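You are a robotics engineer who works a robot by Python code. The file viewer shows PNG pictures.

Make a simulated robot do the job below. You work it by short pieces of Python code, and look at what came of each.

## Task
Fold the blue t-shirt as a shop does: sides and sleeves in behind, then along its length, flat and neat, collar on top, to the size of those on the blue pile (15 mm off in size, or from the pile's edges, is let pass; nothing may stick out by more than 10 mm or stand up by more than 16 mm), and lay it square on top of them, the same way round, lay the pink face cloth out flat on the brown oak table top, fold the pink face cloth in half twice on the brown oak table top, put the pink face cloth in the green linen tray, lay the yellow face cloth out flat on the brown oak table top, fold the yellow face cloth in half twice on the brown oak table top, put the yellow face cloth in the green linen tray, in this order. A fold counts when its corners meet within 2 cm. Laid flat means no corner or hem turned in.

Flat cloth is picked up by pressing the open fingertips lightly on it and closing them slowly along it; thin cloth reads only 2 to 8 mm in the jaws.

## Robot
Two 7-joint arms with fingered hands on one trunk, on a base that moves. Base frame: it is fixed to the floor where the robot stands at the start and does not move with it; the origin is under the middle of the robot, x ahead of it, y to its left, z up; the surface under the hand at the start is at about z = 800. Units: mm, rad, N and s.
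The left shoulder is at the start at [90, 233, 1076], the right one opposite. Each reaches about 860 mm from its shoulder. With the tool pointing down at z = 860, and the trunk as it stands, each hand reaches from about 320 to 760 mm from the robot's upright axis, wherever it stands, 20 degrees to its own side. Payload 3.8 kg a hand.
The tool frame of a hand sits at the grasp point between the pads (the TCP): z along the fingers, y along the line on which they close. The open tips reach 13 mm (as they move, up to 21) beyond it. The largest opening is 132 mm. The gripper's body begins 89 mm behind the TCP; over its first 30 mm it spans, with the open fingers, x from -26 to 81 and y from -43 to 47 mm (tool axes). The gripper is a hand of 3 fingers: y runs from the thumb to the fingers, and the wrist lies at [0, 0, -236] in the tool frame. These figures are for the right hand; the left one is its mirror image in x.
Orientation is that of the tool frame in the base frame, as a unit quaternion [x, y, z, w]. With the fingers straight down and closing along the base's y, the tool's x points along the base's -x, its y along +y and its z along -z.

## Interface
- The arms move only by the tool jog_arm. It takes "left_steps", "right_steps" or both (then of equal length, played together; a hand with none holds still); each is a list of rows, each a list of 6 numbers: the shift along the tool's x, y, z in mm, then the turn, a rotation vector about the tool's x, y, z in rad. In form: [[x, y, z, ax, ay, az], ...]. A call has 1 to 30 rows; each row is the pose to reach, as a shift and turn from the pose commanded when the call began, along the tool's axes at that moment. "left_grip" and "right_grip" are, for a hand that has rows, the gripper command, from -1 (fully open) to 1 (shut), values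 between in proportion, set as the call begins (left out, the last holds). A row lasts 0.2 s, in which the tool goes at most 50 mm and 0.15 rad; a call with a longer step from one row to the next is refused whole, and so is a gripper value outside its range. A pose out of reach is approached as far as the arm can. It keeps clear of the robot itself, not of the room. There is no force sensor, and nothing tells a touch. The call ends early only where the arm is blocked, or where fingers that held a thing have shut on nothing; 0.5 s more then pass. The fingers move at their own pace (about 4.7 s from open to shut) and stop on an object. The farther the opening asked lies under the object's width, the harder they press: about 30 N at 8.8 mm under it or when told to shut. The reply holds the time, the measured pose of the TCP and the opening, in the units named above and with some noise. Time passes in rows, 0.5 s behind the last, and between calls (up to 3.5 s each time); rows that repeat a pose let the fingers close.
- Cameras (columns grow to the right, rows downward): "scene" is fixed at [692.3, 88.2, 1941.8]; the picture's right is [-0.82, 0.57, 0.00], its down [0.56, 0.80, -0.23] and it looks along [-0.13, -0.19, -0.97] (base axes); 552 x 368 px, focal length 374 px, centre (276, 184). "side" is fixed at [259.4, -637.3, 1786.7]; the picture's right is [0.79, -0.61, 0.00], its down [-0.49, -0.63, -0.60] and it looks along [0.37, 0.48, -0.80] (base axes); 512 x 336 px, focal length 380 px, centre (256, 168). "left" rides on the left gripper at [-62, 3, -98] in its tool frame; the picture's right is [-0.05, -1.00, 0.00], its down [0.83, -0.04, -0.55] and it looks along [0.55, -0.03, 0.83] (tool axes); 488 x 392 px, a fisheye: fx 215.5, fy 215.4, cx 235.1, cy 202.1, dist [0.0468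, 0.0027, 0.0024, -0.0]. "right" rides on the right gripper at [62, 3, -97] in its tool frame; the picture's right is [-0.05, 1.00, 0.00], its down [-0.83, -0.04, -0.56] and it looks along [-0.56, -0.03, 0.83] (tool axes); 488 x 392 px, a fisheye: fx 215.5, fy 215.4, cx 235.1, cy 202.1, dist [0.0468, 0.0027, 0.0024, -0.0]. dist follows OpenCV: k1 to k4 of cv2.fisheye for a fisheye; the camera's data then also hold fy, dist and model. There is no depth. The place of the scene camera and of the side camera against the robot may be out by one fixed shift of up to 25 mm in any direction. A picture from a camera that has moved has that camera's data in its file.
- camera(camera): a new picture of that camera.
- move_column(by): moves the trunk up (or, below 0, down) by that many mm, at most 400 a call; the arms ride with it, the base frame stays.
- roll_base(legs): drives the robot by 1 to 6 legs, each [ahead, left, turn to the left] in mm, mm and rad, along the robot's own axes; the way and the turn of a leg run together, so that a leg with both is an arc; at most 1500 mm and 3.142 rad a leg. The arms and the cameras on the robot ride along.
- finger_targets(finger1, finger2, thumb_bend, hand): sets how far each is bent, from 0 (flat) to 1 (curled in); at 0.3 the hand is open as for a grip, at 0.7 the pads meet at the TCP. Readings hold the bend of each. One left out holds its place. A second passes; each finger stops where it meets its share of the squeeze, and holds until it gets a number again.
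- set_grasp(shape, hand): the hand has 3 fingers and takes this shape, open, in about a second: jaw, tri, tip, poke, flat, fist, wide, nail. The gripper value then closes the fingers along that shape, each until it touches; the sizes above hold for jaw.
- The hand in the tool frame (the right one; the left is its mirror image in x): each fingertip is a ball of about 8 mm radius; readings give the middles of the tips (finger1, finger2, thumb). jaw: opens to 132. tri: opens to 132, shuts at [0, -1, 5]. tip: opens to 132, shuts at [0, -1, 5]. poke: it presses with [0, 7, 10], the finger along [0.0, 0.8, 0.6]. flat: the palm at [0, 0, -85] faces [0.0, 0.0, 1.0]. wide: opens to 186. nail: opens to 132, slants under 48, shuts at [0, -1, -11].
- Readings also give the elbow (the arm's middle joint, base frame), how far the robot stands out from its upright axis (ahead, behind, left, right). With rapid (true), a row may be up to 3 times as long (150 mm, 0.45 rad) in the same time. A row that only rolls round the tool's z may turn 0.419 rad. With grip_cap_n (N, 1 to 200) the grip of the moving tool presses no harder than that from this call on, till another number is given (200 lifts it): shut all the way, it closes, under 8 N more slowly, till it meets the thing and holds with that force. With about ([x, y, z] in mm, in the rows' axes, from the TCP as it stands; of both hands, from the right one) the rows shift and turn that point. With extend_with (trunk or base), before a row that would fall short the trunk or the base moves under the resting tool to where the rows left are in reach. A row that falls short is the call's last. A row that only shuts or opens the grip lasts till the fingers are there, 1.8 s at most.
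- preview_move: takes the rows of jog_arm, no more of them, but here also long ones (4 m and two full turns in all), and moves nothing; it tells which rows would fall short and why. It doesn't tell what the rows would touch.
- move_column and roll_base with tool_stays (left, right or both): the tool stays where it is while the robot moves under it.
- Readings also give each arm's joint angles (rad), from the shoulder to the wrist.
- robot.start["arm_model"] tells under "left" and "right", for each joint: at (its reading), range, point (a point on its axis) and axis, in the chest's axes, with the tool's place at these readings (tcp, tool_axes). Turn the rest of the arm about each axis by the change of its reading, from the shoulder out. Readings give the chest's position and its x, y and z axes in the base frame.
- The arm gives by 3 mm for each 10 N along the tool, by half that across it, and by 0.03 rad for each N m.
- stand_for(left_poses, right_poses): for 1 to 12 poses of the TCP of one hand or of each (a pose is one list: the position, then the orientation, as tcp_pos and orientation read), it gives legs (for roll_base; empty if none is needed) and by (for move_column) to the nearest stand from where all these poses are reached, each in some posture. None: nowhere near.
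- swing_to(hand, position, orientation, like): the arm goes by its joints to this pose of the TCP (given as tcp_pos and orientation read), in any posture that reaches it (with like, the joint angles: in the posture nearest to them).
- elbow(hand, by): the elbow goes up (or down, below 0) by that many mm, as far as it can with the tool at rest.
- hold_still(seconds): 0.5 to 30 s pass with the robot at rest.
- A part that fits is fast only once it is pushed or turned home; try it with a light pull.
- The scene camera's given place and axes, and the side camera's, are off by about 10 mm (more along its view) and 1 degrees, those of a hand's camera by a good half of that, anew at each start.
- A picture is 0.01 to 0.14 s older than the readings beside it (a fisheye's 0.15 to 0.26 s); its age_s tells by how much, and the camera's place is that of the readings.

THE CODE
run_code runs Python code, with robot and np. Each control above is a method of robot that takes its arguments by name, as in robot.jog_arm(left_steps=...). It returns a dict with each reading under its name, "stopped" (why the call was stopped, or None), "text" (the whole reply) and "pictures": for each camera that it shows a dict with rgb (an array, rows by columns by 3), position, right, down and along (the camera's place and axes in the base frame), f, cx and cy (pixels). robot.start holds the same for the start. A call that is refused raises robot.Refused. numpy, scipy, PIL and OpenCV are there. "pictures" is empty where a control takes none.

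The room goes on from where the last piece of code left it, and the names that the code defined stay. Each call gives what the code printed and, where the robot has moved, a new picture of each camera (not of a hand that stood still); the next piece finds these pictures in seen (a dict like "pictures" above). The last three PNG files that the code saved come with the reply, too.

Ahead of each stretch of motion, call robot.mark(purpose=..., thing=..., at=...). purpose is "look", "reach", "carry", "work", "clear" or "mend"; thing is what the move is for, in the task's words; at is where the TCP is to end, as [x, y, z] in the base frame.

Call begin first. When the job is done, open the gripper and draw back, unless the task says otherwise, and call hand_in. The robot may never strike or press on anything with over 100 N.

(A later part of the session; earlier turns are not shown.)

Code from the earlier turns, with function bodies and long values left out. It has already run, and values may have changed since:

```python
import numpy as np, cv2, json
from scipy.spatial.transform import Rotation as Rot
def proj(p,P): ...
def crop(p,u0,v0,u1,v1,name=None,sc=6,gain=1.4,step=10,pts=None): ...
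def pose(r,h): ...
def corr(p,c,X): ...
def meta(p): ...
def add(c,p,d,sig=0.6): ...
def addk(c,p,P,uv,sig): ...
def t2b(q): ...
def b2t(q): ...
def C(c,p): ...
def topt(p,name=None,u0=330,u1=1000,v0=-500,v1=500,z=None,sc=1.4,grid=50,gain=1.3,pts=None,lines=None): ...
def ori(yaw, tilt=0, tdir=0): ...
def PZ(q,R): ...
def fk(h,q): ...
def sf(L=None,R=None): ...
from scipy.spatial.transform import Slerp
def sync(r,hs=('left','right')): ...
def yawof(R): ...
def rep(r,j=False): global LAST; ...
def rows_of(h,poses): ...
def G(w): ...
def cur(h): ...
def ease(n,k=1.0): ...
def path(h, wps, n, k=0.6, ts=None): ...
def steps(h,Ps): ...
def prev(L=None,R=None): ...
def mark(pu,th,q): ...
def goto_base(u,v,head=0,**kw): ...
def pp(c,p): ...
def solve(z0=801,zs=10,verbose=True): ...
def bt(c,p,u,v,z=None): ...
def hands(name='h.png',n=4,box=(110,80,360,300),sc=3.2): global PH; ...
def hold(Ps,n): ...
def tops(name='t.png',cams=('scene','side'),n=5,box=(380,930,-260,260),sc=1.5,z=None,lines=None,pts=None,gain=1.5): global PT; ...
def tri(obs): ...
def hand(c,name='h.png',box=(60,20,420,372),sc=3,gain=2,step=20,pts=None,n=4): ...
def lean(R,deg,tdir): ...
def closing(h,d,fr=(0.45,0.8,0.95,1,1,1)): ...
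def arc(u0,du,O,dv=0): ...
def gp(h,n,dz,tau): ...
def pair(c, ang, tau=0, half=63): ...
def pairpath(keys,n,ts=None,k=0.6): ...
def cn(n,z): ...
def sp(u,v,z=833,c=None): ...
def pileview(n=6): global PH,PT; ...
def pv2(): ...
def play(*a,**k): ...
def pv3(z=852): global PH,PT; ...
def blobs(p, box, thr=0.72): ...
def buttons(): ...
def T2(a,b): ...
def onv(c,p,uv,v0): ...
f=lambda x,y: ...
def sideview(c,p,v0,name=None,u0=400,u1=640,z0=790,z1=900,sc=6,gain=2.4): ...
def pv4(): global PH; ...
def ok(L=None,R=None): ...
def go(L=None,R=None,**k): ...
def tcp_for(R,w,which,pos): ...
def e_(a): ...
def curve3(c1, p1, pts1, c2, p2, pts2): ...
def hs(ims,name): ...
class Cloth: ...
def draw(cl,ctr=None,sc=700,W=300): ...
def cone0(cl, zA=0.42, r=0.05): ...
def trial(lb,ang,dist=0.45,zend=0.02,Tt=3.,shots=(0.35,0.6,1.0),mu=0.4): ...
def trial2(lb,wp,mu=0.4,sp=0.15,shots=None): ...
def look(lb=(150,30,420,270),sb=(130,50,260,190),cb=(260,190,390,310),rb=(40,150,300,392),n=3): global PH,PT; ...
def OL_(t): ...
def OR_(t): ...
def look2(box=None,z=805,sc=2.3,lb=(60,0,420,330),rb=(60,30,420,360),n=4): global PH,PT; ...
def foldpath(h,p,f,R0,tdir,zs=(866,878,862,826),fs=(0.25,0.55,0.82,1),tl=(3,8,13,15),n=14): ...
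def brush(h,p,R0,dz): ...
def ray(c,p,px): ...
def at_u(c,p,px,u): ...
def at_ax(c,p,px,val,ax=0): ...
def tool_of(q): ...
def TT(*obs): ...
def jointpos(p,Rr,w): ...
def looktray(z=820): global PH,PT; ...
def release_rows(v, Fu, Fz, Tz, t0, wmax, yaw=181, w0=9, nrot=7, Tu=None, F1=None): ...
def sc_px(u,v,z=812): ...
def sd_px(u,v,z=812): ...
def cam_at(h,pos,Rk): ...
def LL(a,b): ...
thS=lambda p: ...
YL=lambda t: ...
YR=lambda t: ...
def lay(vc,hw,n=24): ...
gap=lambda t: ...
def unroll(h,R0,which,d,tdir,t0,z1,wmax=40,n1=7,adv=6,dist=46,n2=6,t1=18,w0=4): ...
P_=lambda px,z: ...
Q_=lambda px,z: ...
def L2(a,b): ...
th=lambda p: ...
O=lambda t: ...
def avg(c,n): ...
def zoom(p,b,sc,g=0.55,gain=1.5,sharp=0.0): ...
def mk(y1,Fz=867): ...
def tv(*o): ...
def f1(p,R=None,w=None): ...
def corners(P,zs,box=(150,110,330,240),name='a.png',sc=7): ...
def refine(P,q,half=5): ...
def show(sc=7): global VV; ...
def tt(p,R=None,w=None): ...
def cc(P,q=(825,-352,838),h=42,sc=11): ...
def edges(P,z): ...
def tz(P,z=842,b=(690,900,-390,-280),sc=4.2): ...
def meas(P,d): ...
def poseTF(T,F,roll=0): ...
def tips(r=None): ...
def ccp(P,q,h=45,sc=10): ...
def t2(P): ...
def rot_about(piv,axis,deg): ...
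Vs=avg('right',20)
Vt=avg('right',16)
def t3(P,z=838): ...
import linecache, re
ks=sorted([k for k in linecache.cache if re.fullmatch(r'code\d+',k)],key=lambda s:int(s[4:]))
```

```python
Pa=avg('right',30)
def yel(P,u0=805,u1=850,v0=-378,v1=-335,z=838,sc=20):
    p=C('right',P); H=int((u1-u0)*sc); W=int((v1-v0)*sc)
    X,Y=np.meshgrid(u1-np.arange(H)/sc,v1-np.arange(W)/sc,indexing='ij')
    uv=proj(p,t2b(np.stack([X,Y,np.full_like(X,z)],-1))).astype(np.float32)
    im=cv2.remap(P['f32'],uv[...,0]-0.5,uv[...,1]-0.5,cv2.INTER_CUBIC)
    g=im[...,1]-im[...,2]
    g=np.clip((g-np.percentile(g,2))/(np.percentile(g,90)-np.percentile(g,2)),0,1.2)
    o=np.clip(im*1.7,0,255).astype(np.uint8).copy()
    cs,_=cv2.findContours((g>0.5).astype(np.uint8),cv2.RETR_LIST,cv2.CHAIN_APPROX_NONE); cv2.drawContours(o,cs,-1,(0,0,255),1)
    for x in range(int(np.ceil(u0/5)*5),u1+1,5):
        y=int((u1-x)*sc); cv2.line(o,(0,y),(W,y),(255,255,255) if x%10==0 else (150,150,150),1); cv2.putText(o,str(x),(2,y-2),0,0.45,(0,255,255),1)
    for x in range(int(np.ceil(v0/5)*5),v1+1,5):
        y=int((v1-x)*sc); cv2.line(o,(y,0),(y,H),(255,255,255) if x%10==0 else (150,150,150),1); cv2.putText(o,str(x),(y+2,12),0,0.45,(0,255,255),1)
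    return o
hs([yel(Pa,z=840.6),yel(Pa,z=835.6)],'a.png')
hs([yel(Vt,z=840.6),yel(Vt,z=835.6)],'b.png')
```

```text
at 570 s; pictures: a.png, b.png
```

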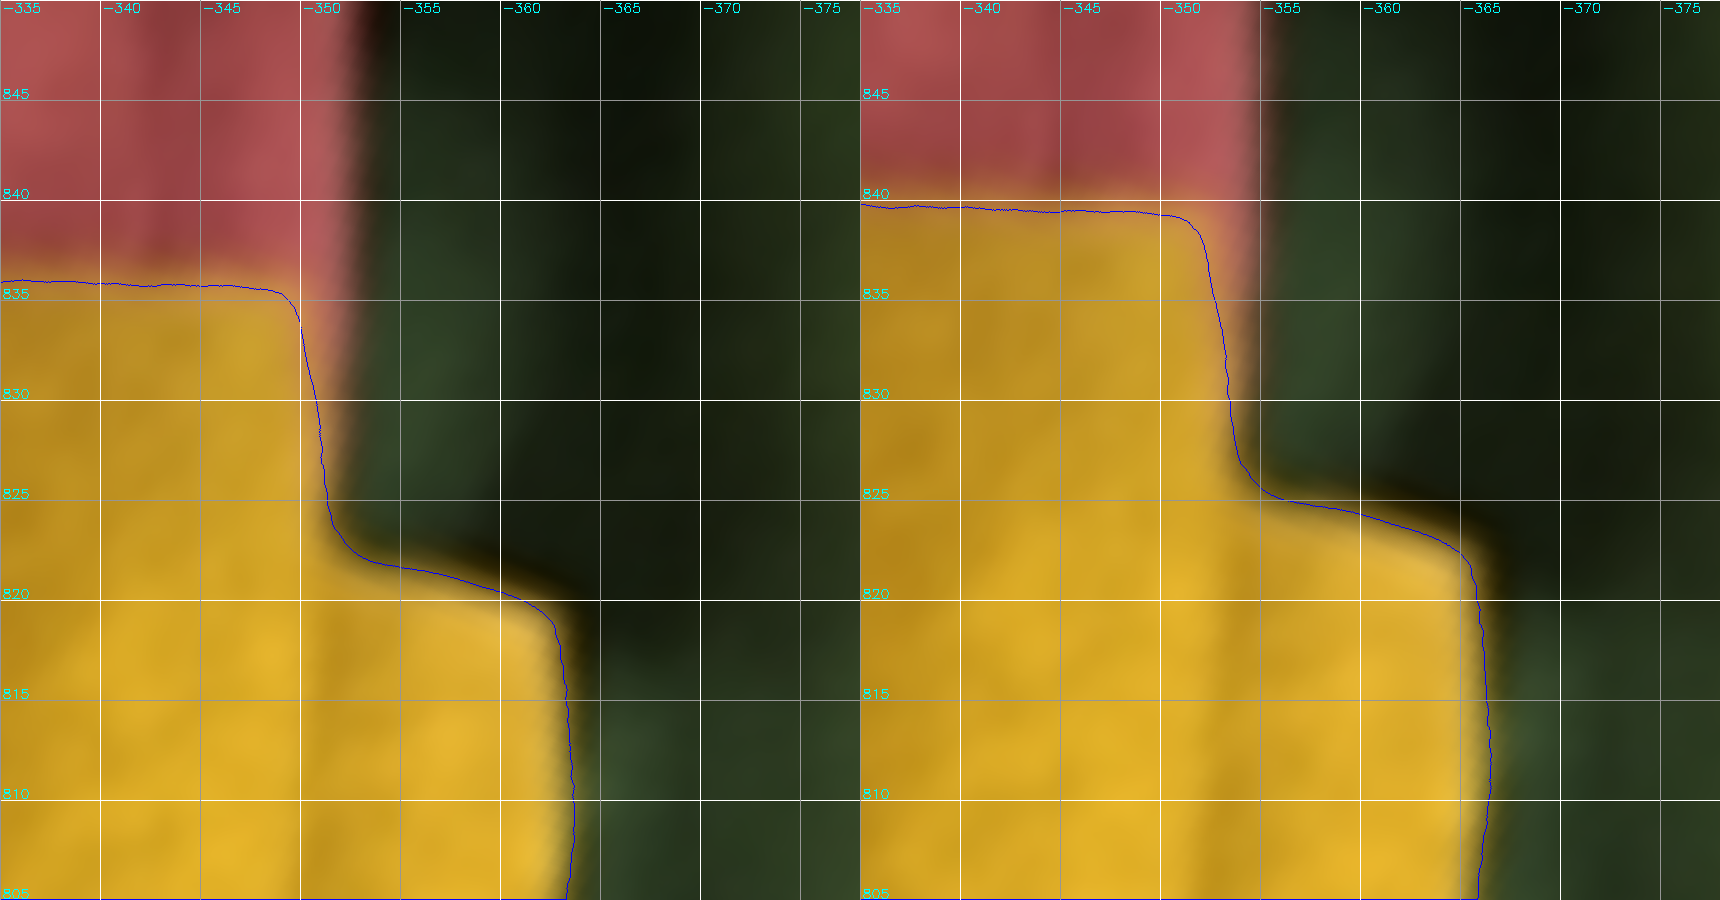

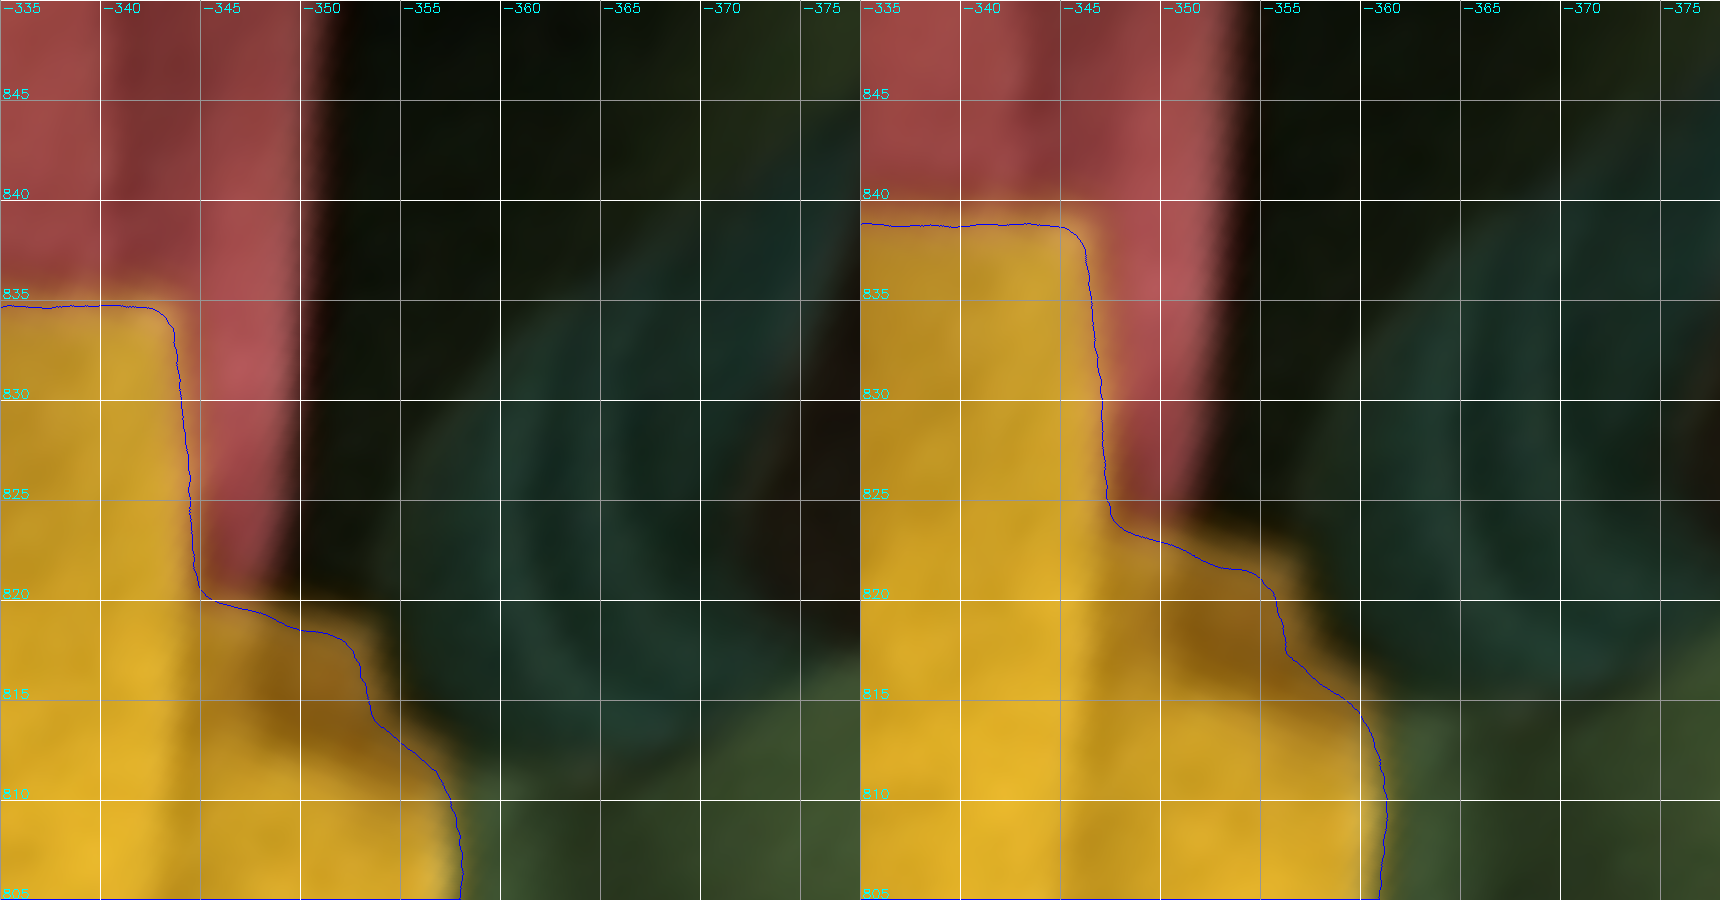

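```python
R0=ori(165,6,-90)
R=path('right',[((838,-322,884),R0)],14,k=.4)
print(steps('right',R))
for p,qq in R[::3]+[R[-1]]: print([(p+b2t(qq.apply(o))).round(0) for o in([12,40,5],[-12,40,5],[0,-41,4],[62,3,-97],[0,0,-236])])
print(ok(None,R))
```

```text
(np.float64(2.2372688302433996), 0.1545435771869986)
[array([ 819., -264.,  880.]), array([ 842., -268.,  884.]), array([ 819., -346.,  873.]), array([ 746., -302.,  967.]), array([ 780., -327., 1113.])]
[array([ 810., -270.,  878.]), array([ 834., -268.,  881.]), array([ 832., -349.,  876.]), array([ 752., -321.,  970.]), array([ 796., -327., 1116.])]
[array([ 800., -285.,  877.]), array([ 820., -273.,  879.]), array([ 852., -349.,  879.]), array([ 770., -346.,  975.]), array([ 816., -321., 1118.])]
[array([ 795., -306.,  877.]), array([ 809., -286.,  877.]), array([ 868., -342.,  881.]), array([ 796., -364.,  982.]), array([ 831., -309., 1119.])]
[array([ 796., -320.,  879.]), array([ 803., -298.,  877.]), array([ 876., -335.,  881.]), array([ 814., -370.,  986.]), array([ 837., -300., 1119.])]
[array([ 796., -324.,  879.]), array([ 802., -301.,  877.]), array([ 878., -333.,  881.]), array([ 819., -371.,  987.]), array([ 838., -297., 1119.])]
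step right (np.float64(2.2372688302433996), 0.1545435771869986)
True
at 570 s; pictures: scene, side
```

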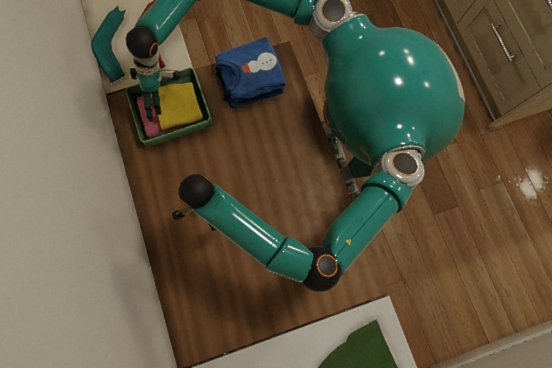

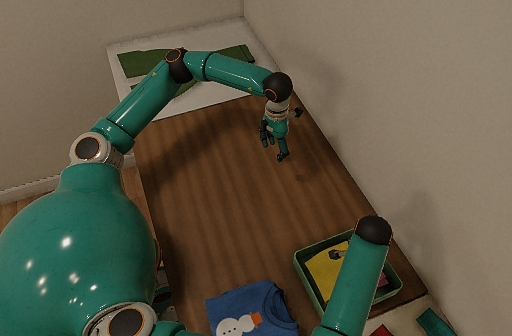

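```python
R0=ori(168,3,90)
R=path('right',[((856,-326,882),R0)],15,k=.4)
print(steps('right',R))
mark('look','yellow face cloth corners',R[-1][0])
r=go(None,R); print(tips(r))
Pb=avg('right',24); print(b2t(Pb['position']))
c=proj(C('right',Pb),t2b(np.array([830,-355,834.]))).astype(int); print(c)
hs([crop(Pb,c[0]-40,c[1]-40,c[0]+40,c[1]+40,None,sc=12,gain=2.2,step=10),topt(C('right',Pb),None,680,900,-390,-200,z=835,sc=4.3,grid=10,gain=1.8)],'a.png')
```

```text
(np.float64(3.6286303289876254), 0.14783995867070435)
left uvz [747.6  73.8 930.2] err [-0.  -0.3  0. ] rot err 0.000 yaw 95.2 w 47.3 tips y [ 32.6  32.4 -33.2] z [4.2 4.5 3.9]
right uvz [ 856.  -326.   882.1] err [-0.   0.   0.1] rot err 0.005 yaw 168.2 w 114.6 tips y [ 64.7  64.4 -65.3] z [4.6 5.8 4.1]
t 573.2 base [185.1 -84.5] head -0.0 chest [ 239.8  -82.1 1013.5]
[array([ 790.1, -324.8,  877.4]), array([ 795.3, -301.2,  877.5]), array([ 919.9, -339.2,  877.5])]
[ 839.1 -391.8  976. ]
[255 116]
at 573 s; pictures: scene, right, side, a.png
```

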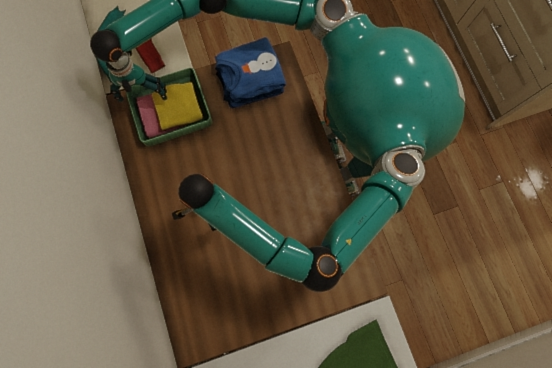

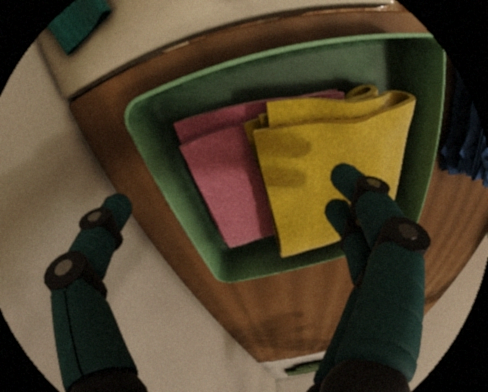

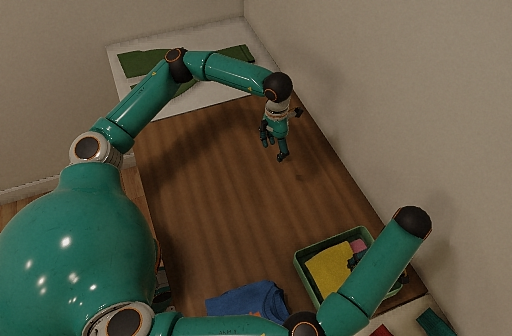

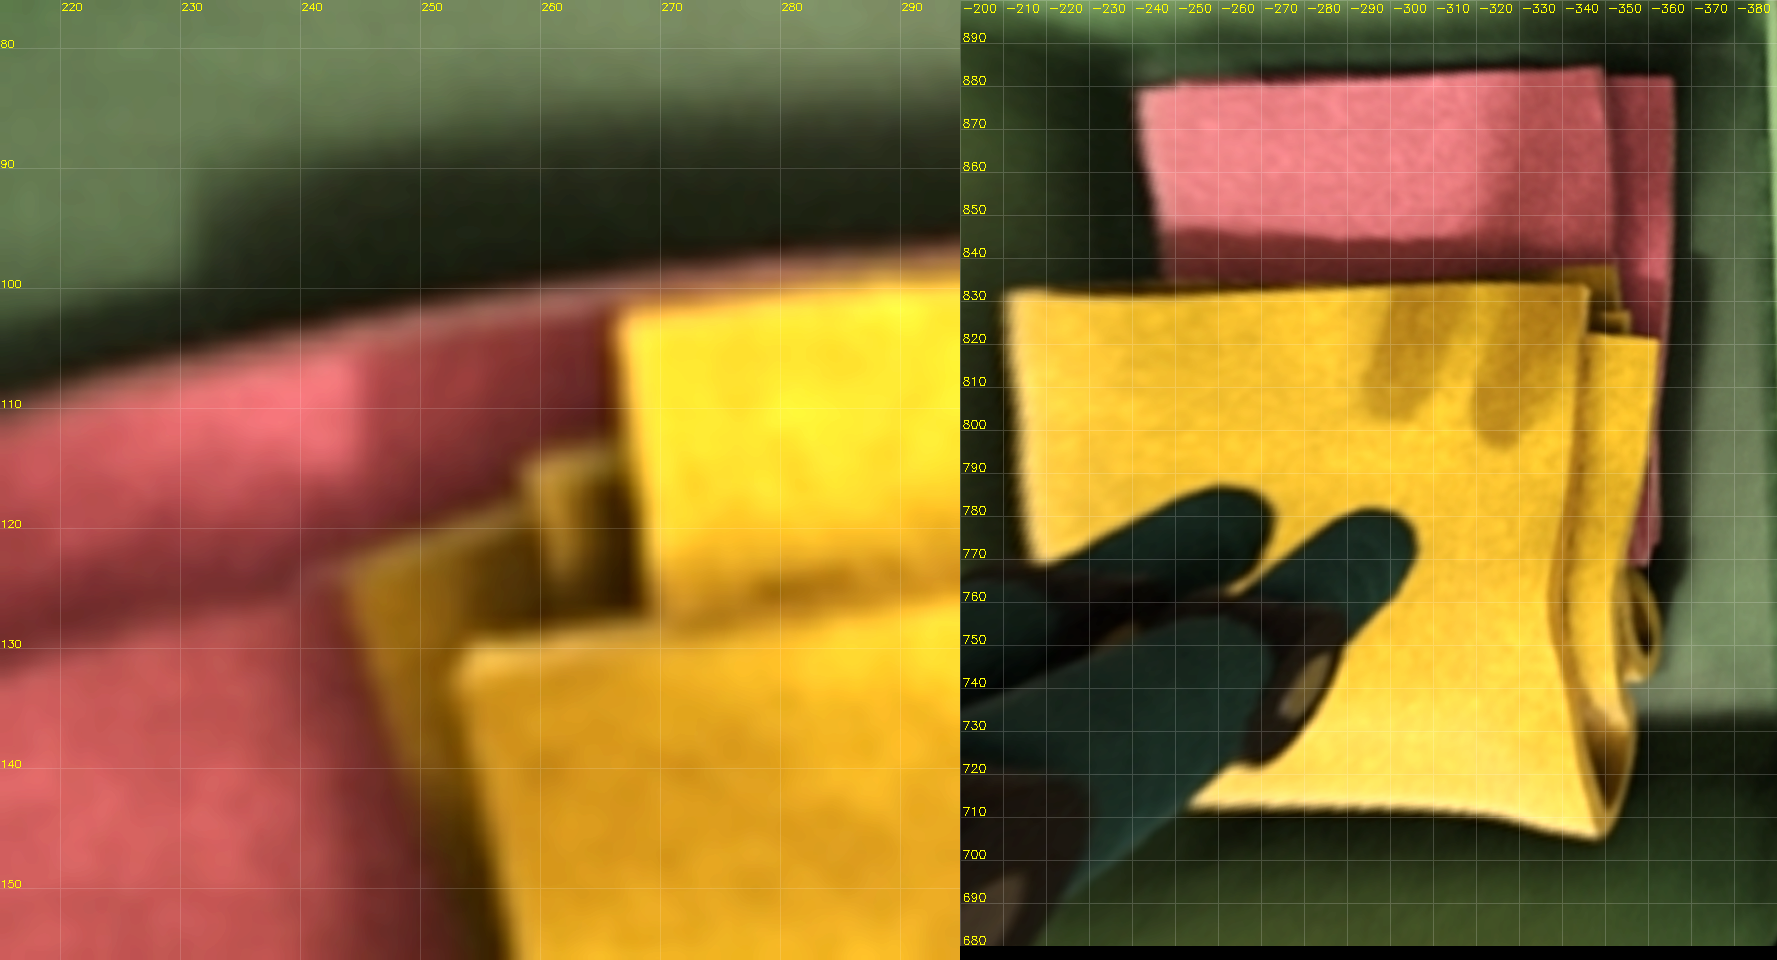

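```python
q=meas(Pb,{'A':((266.3,102),835.6),'B':((253.2,130.3),840.6),'C':((243.5,123.6),824.4),'D':((258.6,114.2),829.7)})
for n,a,b in(('A',(144.3,185.4),(266.3,102)),('B',(170.4,195.5),(253.2,130.3)),('pA',(182.2,222.8),(174.5,123)),('pB',(199.2,224.2),(179,146))):
    print(n,tv((Pa,a),(Pb,b)).round(1))
print('earlier'); _=meas(Vs,{'A':((205,160),835.6),'B':((189.5,193.5),840.6),'C':((182,172.5),824.4),'D':((199,167.5),829.7),'pA':((104.5,166.5),817),'pB':((111,195),825)})
hs([crop(Pb,160,105,210,165,None,sc=12,gain=2.2,step=10),crop(Pb,325,75,425,135,None,sc=12,gain=2.0,step=10)],'a.png')
hs([crop(Pb,215,215,335,275,None,sc=10,gain=2.2,step=10)],'b.png')
```

```text
A [ 821.2 -362.8  835.6] {'B': (19.1, 19.8), 'C': (22.0, 24.7), 'D': (10.1, 11.7)}
B [ 833.5 -348.1  840.6] {'C': (5.2, 17.0), 'D': (9.0, 14.1)}
C [ 838.6 -349.2  824.4] {'D': (12.5, 13.6)}
D [ 827.3 -354.6  829.7] {}
A [ 821.3 -363.7  838.6]
B [ 833.7 -348.7  842.9]
pA [ 885.4 -363.3  821.8]
pB [ 887.2 -347.   827.6]
earlier
A [ 823.1 -355.6  835.6] {'B': (21.4, 21.9), 'C': (18.0, 21.2), 'D': (7.6, 9.7)}
B [ 836.4 -338.9  840.6] {'C': (7.4, 17.8), 'D': (13.8, 17.6)}
C [ 838.3 -346.   824.4] {'D': (11.6, 12.8)}
D [ 827.1 -349.1  829.7] {}
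pA [ 888.2 -360.8  817. ] {'pB': (17.5, 19.3)}
pB [ 888.5 -343.3  825. ] {}
at 573 s; pictures: a.png, b.png
```

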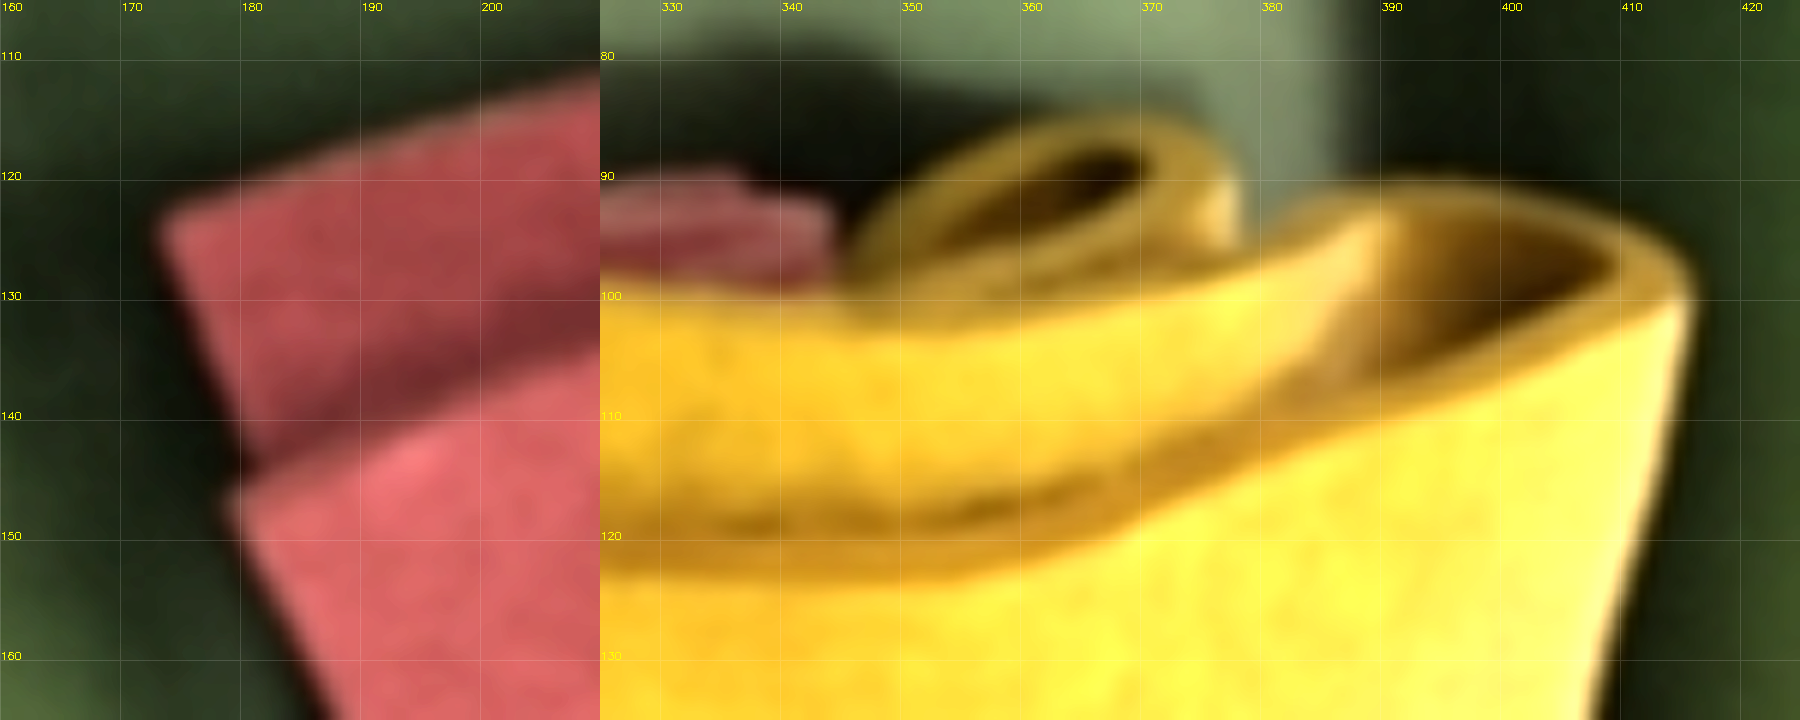

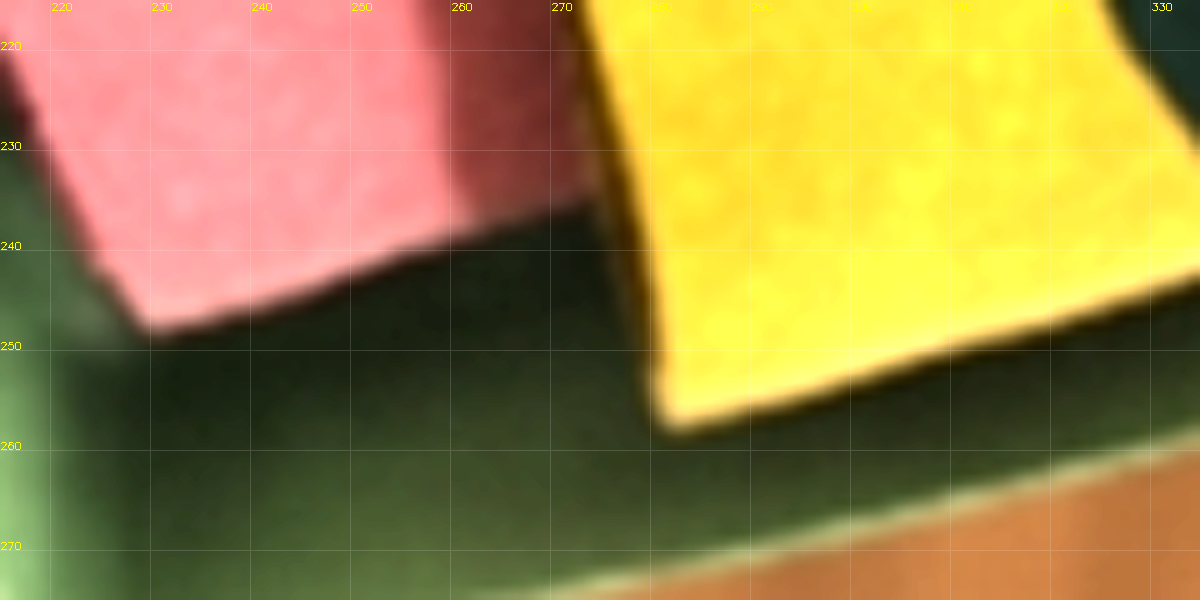

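```python
Q0,wq=poseTF((804,-377.5,841),(828,-252,864),10); print(Q0[0],wq)
R=path('right',[(Q0[0]+[8,-6,30],Slerp([0,1],Rot.concatenate([cur('right')[1],Q0[1]]))(0.75)),(Q0[0]+[0,0,17],Q0[1])],17,k=.4,ts=(0,12,17))
print(steps('right',R))
for p,qq in R[::3]+[R[-1]]: print([(p+b2t(qq.apply(o))).round(0) for o in([12,65,5],[-12,65,5],[0,-66,4])])
mark('mend','yellow face cloth corners',Q0[0])
r=go(None,R,wr=wq); print(tips(r),r['right_bend'])
P=avg('right',12)
hs([t3(P,839),topt(C('right',P),None,740,900,-420,-340,z=849,sc=5,grid=10,gain=2.2)],'a.png')
```

```text
[ 815.3 -314.8  856.5] 112.82777052695621
(np.float64(3.631321347897161), 0.13742115686660258)
[array([ 788., -320.,  878.]), array([ 794., -297.,  879.]), array([ 918., -343.,  878.])]
[array([ 783., -305.,  880.]), array([ 795., -284.,  882.]), array([ 905., -356.,  879.])]
[array([ 784., -284.,  883.]), array([ 802., -268.,  886.]), array([ 881., -372.,  879.])]
[array([ 794., -264.,  886.]), array([ 817., -256.,  890.]), array([ 848., -383.,  876.])]
[array([ 806., -254.,  886.]), array([ 830., -254.,  890.]), array([ 823., -383.,  870.])]
[array([ 814., -250.,  880.]), array([ 838., -254.,  884.]), array([ 808., -380.,  861.])]
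[array([ 817., -249.,  878.]), array([ 840., -254.,  882.]), array([ 804., -378.,  858.])]
left uvz [747.6  73.8 930.1] err [-0.  -0.3 -0.1] rot err 0.000 yaw 95.2 w 47.3 tips y [ 32.6  32.4 -33.2] z [4.2 4.5 3.9]
right uvz [ 814.7 -315.4  873.2] err [-0.6 -0.6 -0.3] rot err 0.002 yaw 79.1 w 113.0 tips y [ 65.2  64.4 -65.3] z [5.3 5.8 4.1]
t 576.9 base [185.1 -84.5] head -0.0 chest [ 239.7  -82.1 1014.4]
[array([ 815.7, -248.9,  877.3]), array([ 839. , -254.8,  880.8]), array([ 803.3, -377.9,  857.8])] [0.36, 0.36, 0.36]
at 577 s; pictures: scene, right, side, a.png
```

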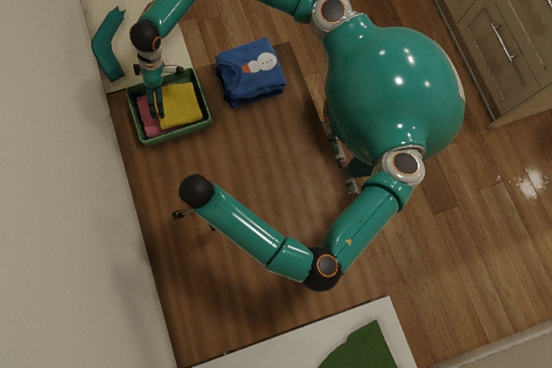

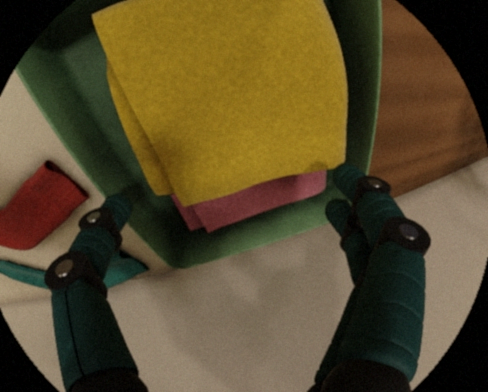

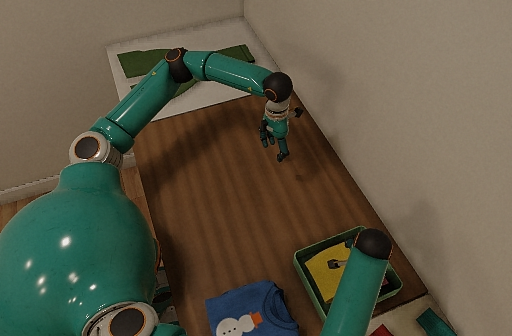

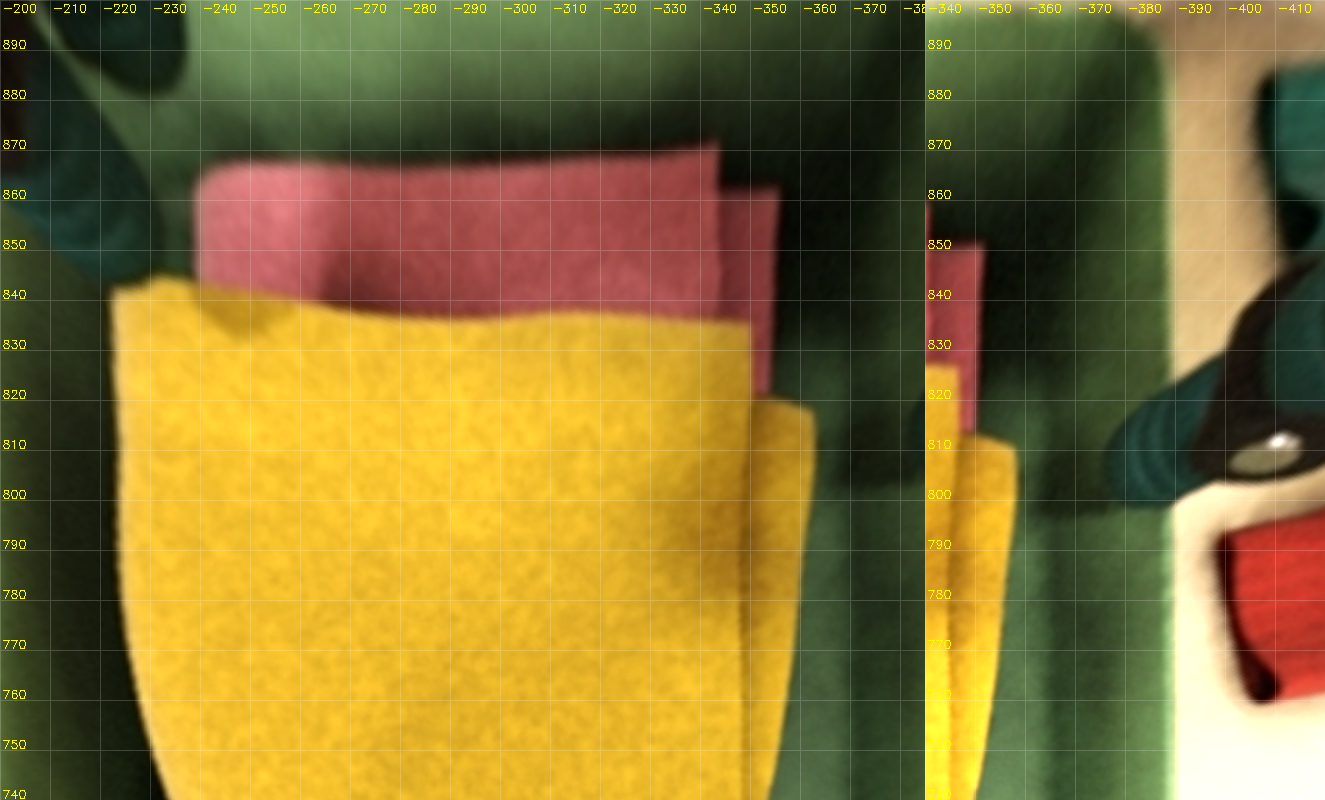

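```python
Pq=P
R=path('right',[(Q0[0]+[0,2.5,7],None),(Q0[0]+[0.5,4.5,0.3],None),(Q0[0]+[5,12,0],None)],9,k=.5,ts=(0,3,5.5,9))
r=go(None,R,quiet=True); print(tips(r),r['right_bend'])
P=avg('right',12)
hs([t3(P,839),zoom(P,(90,140,230,270),6.2,gain=1.4)],'a.png')
```

```text
[array([ 821.1, -236.5,  860.8]), array([ 844.3, -242.4,  864.3]), array([ 809. , -365.6,  841.1])] [0.36, 0.36, 0.36]
at 579 s; pictures: scene, right, side, a.png
```

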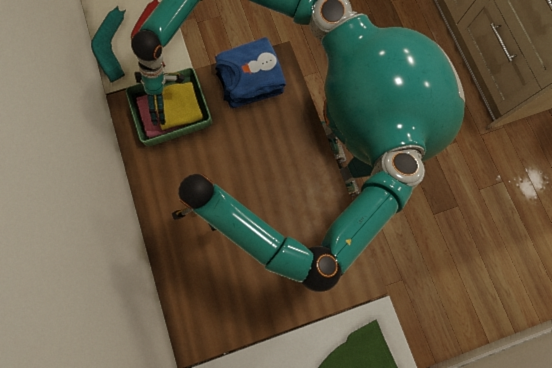

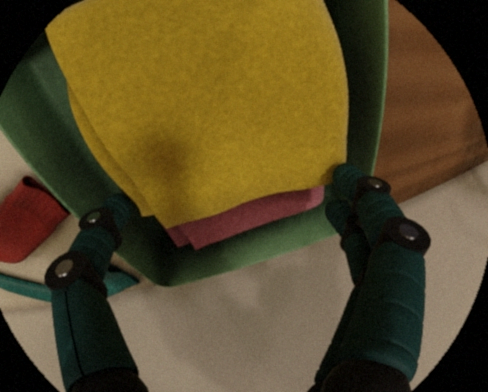

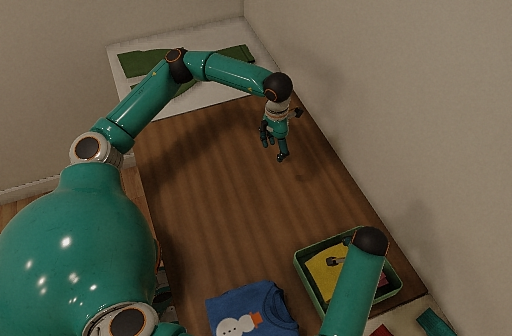

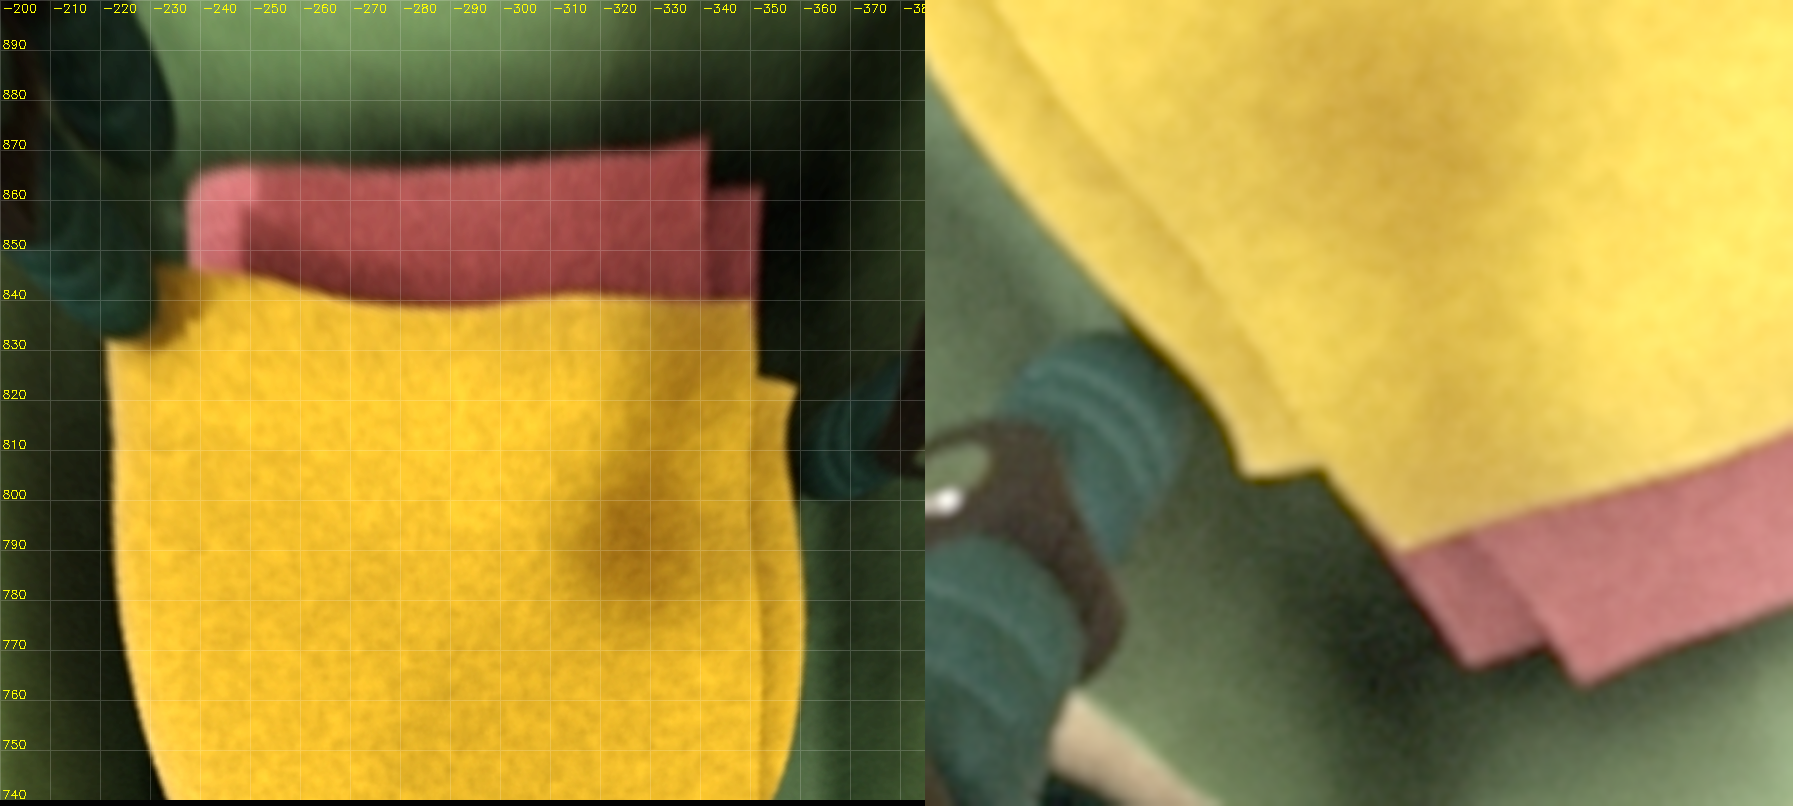

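```python
p0,R0=cur('right')
R=path('right',[(p0+[3,4.5,0],None)],3,k=.5)
r=go(None,R,quiet=True); print(tips(r),r['right_bend'])
P=avg('right',12)
hs([t3(P,839),zoom(P,(90,140,230,270),6.2,gain=1.4)],'a.png')
```

```text
[array([ 823.6, -232.8,  860.9]), array([ 846.8, -238.7,  864.4]), array([ 811.2, -361.9,  841.4])] [0.36, 0.36, 0.36]
at 580 s; pictures: scene, right, side, a.png
```

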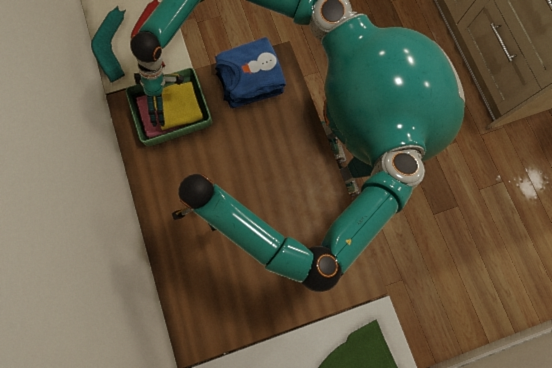

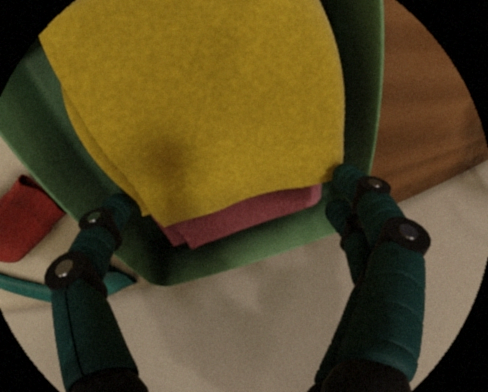

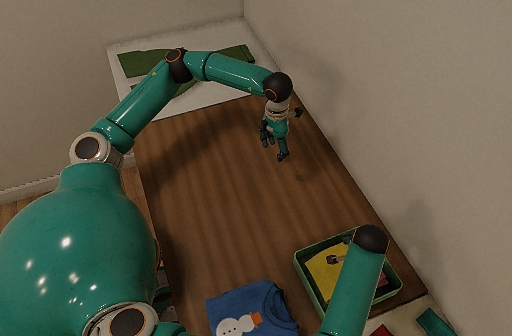

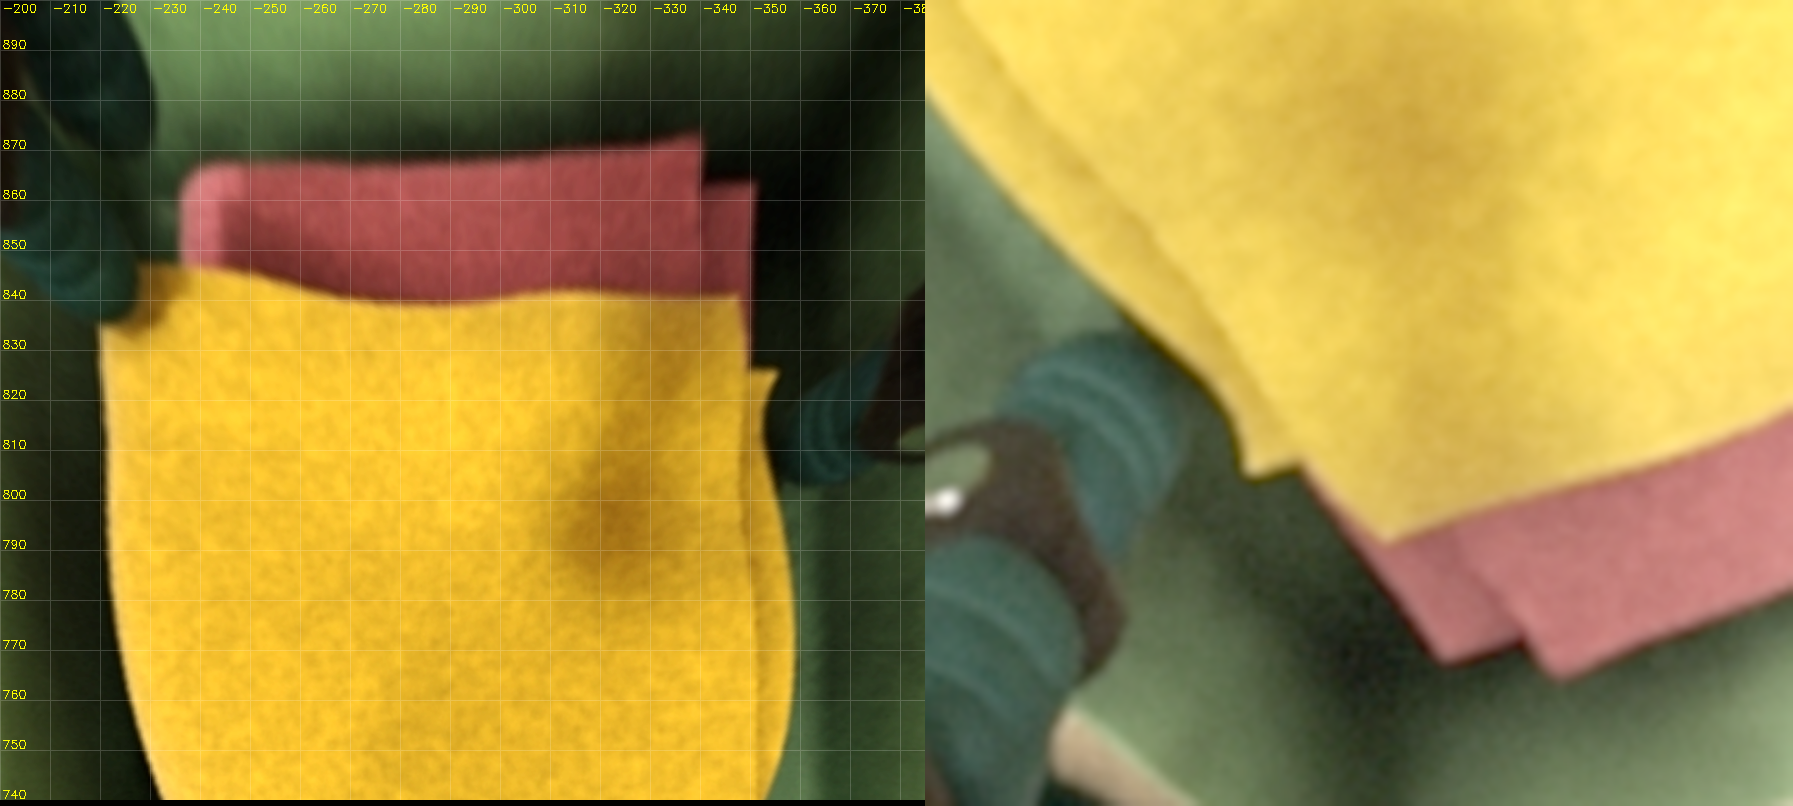

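```python
tp=tips(); T=tp[2]; F1=tp[0]
d=F1-T; ax=np.cross(d,[0,0,1.]); ax/=np.linalg.norm(ax)
a1=-3.8; print(Rot.from_rotvec(ax*np.radians(a1)).apply(d)+T)
Rr=[rot_about(T,ax,a) for a in (a1*0.35,a1*0.8,a1)]
r=go(R=Rr,quiet=True); print(tips(r))
r=robot.finger_targets(finger1=0.50,hand='right'); LAST=r; print(tips(r),r['right_bend'])
P=avg('right',6); im1=t3(P,839)
r=robot.finger_targets(finger1=0.61,hand='right'); LAST=r; print(tips(r),r['right_bend'])
P=avg('right',8)
hs([im1,t3(P,839)],'a.png')
```

```text
[ 823.7 -231.8  852.3]
[array([ 824.1, -231.4,  852.2]), array([ 847.4, -237.1,  856. ]), array([ 811.8, -361.4,  840.9])]
[array([ 821.2, -249.5,  847.9]), array([ 847.1, -236.9,  855.9]), array([ 811.5, -361.3,  840.6])] [0.47, 0.36, 0.37]
[array([ 816.8, -271.2,  848.4]), array([ 847.2, -236.8,  856. ]), array([ 811.6, -361.1,  840.7])] [0.6, 0.36, 0.38]
at 584 s; pictures: scene, right, side, a.png
```

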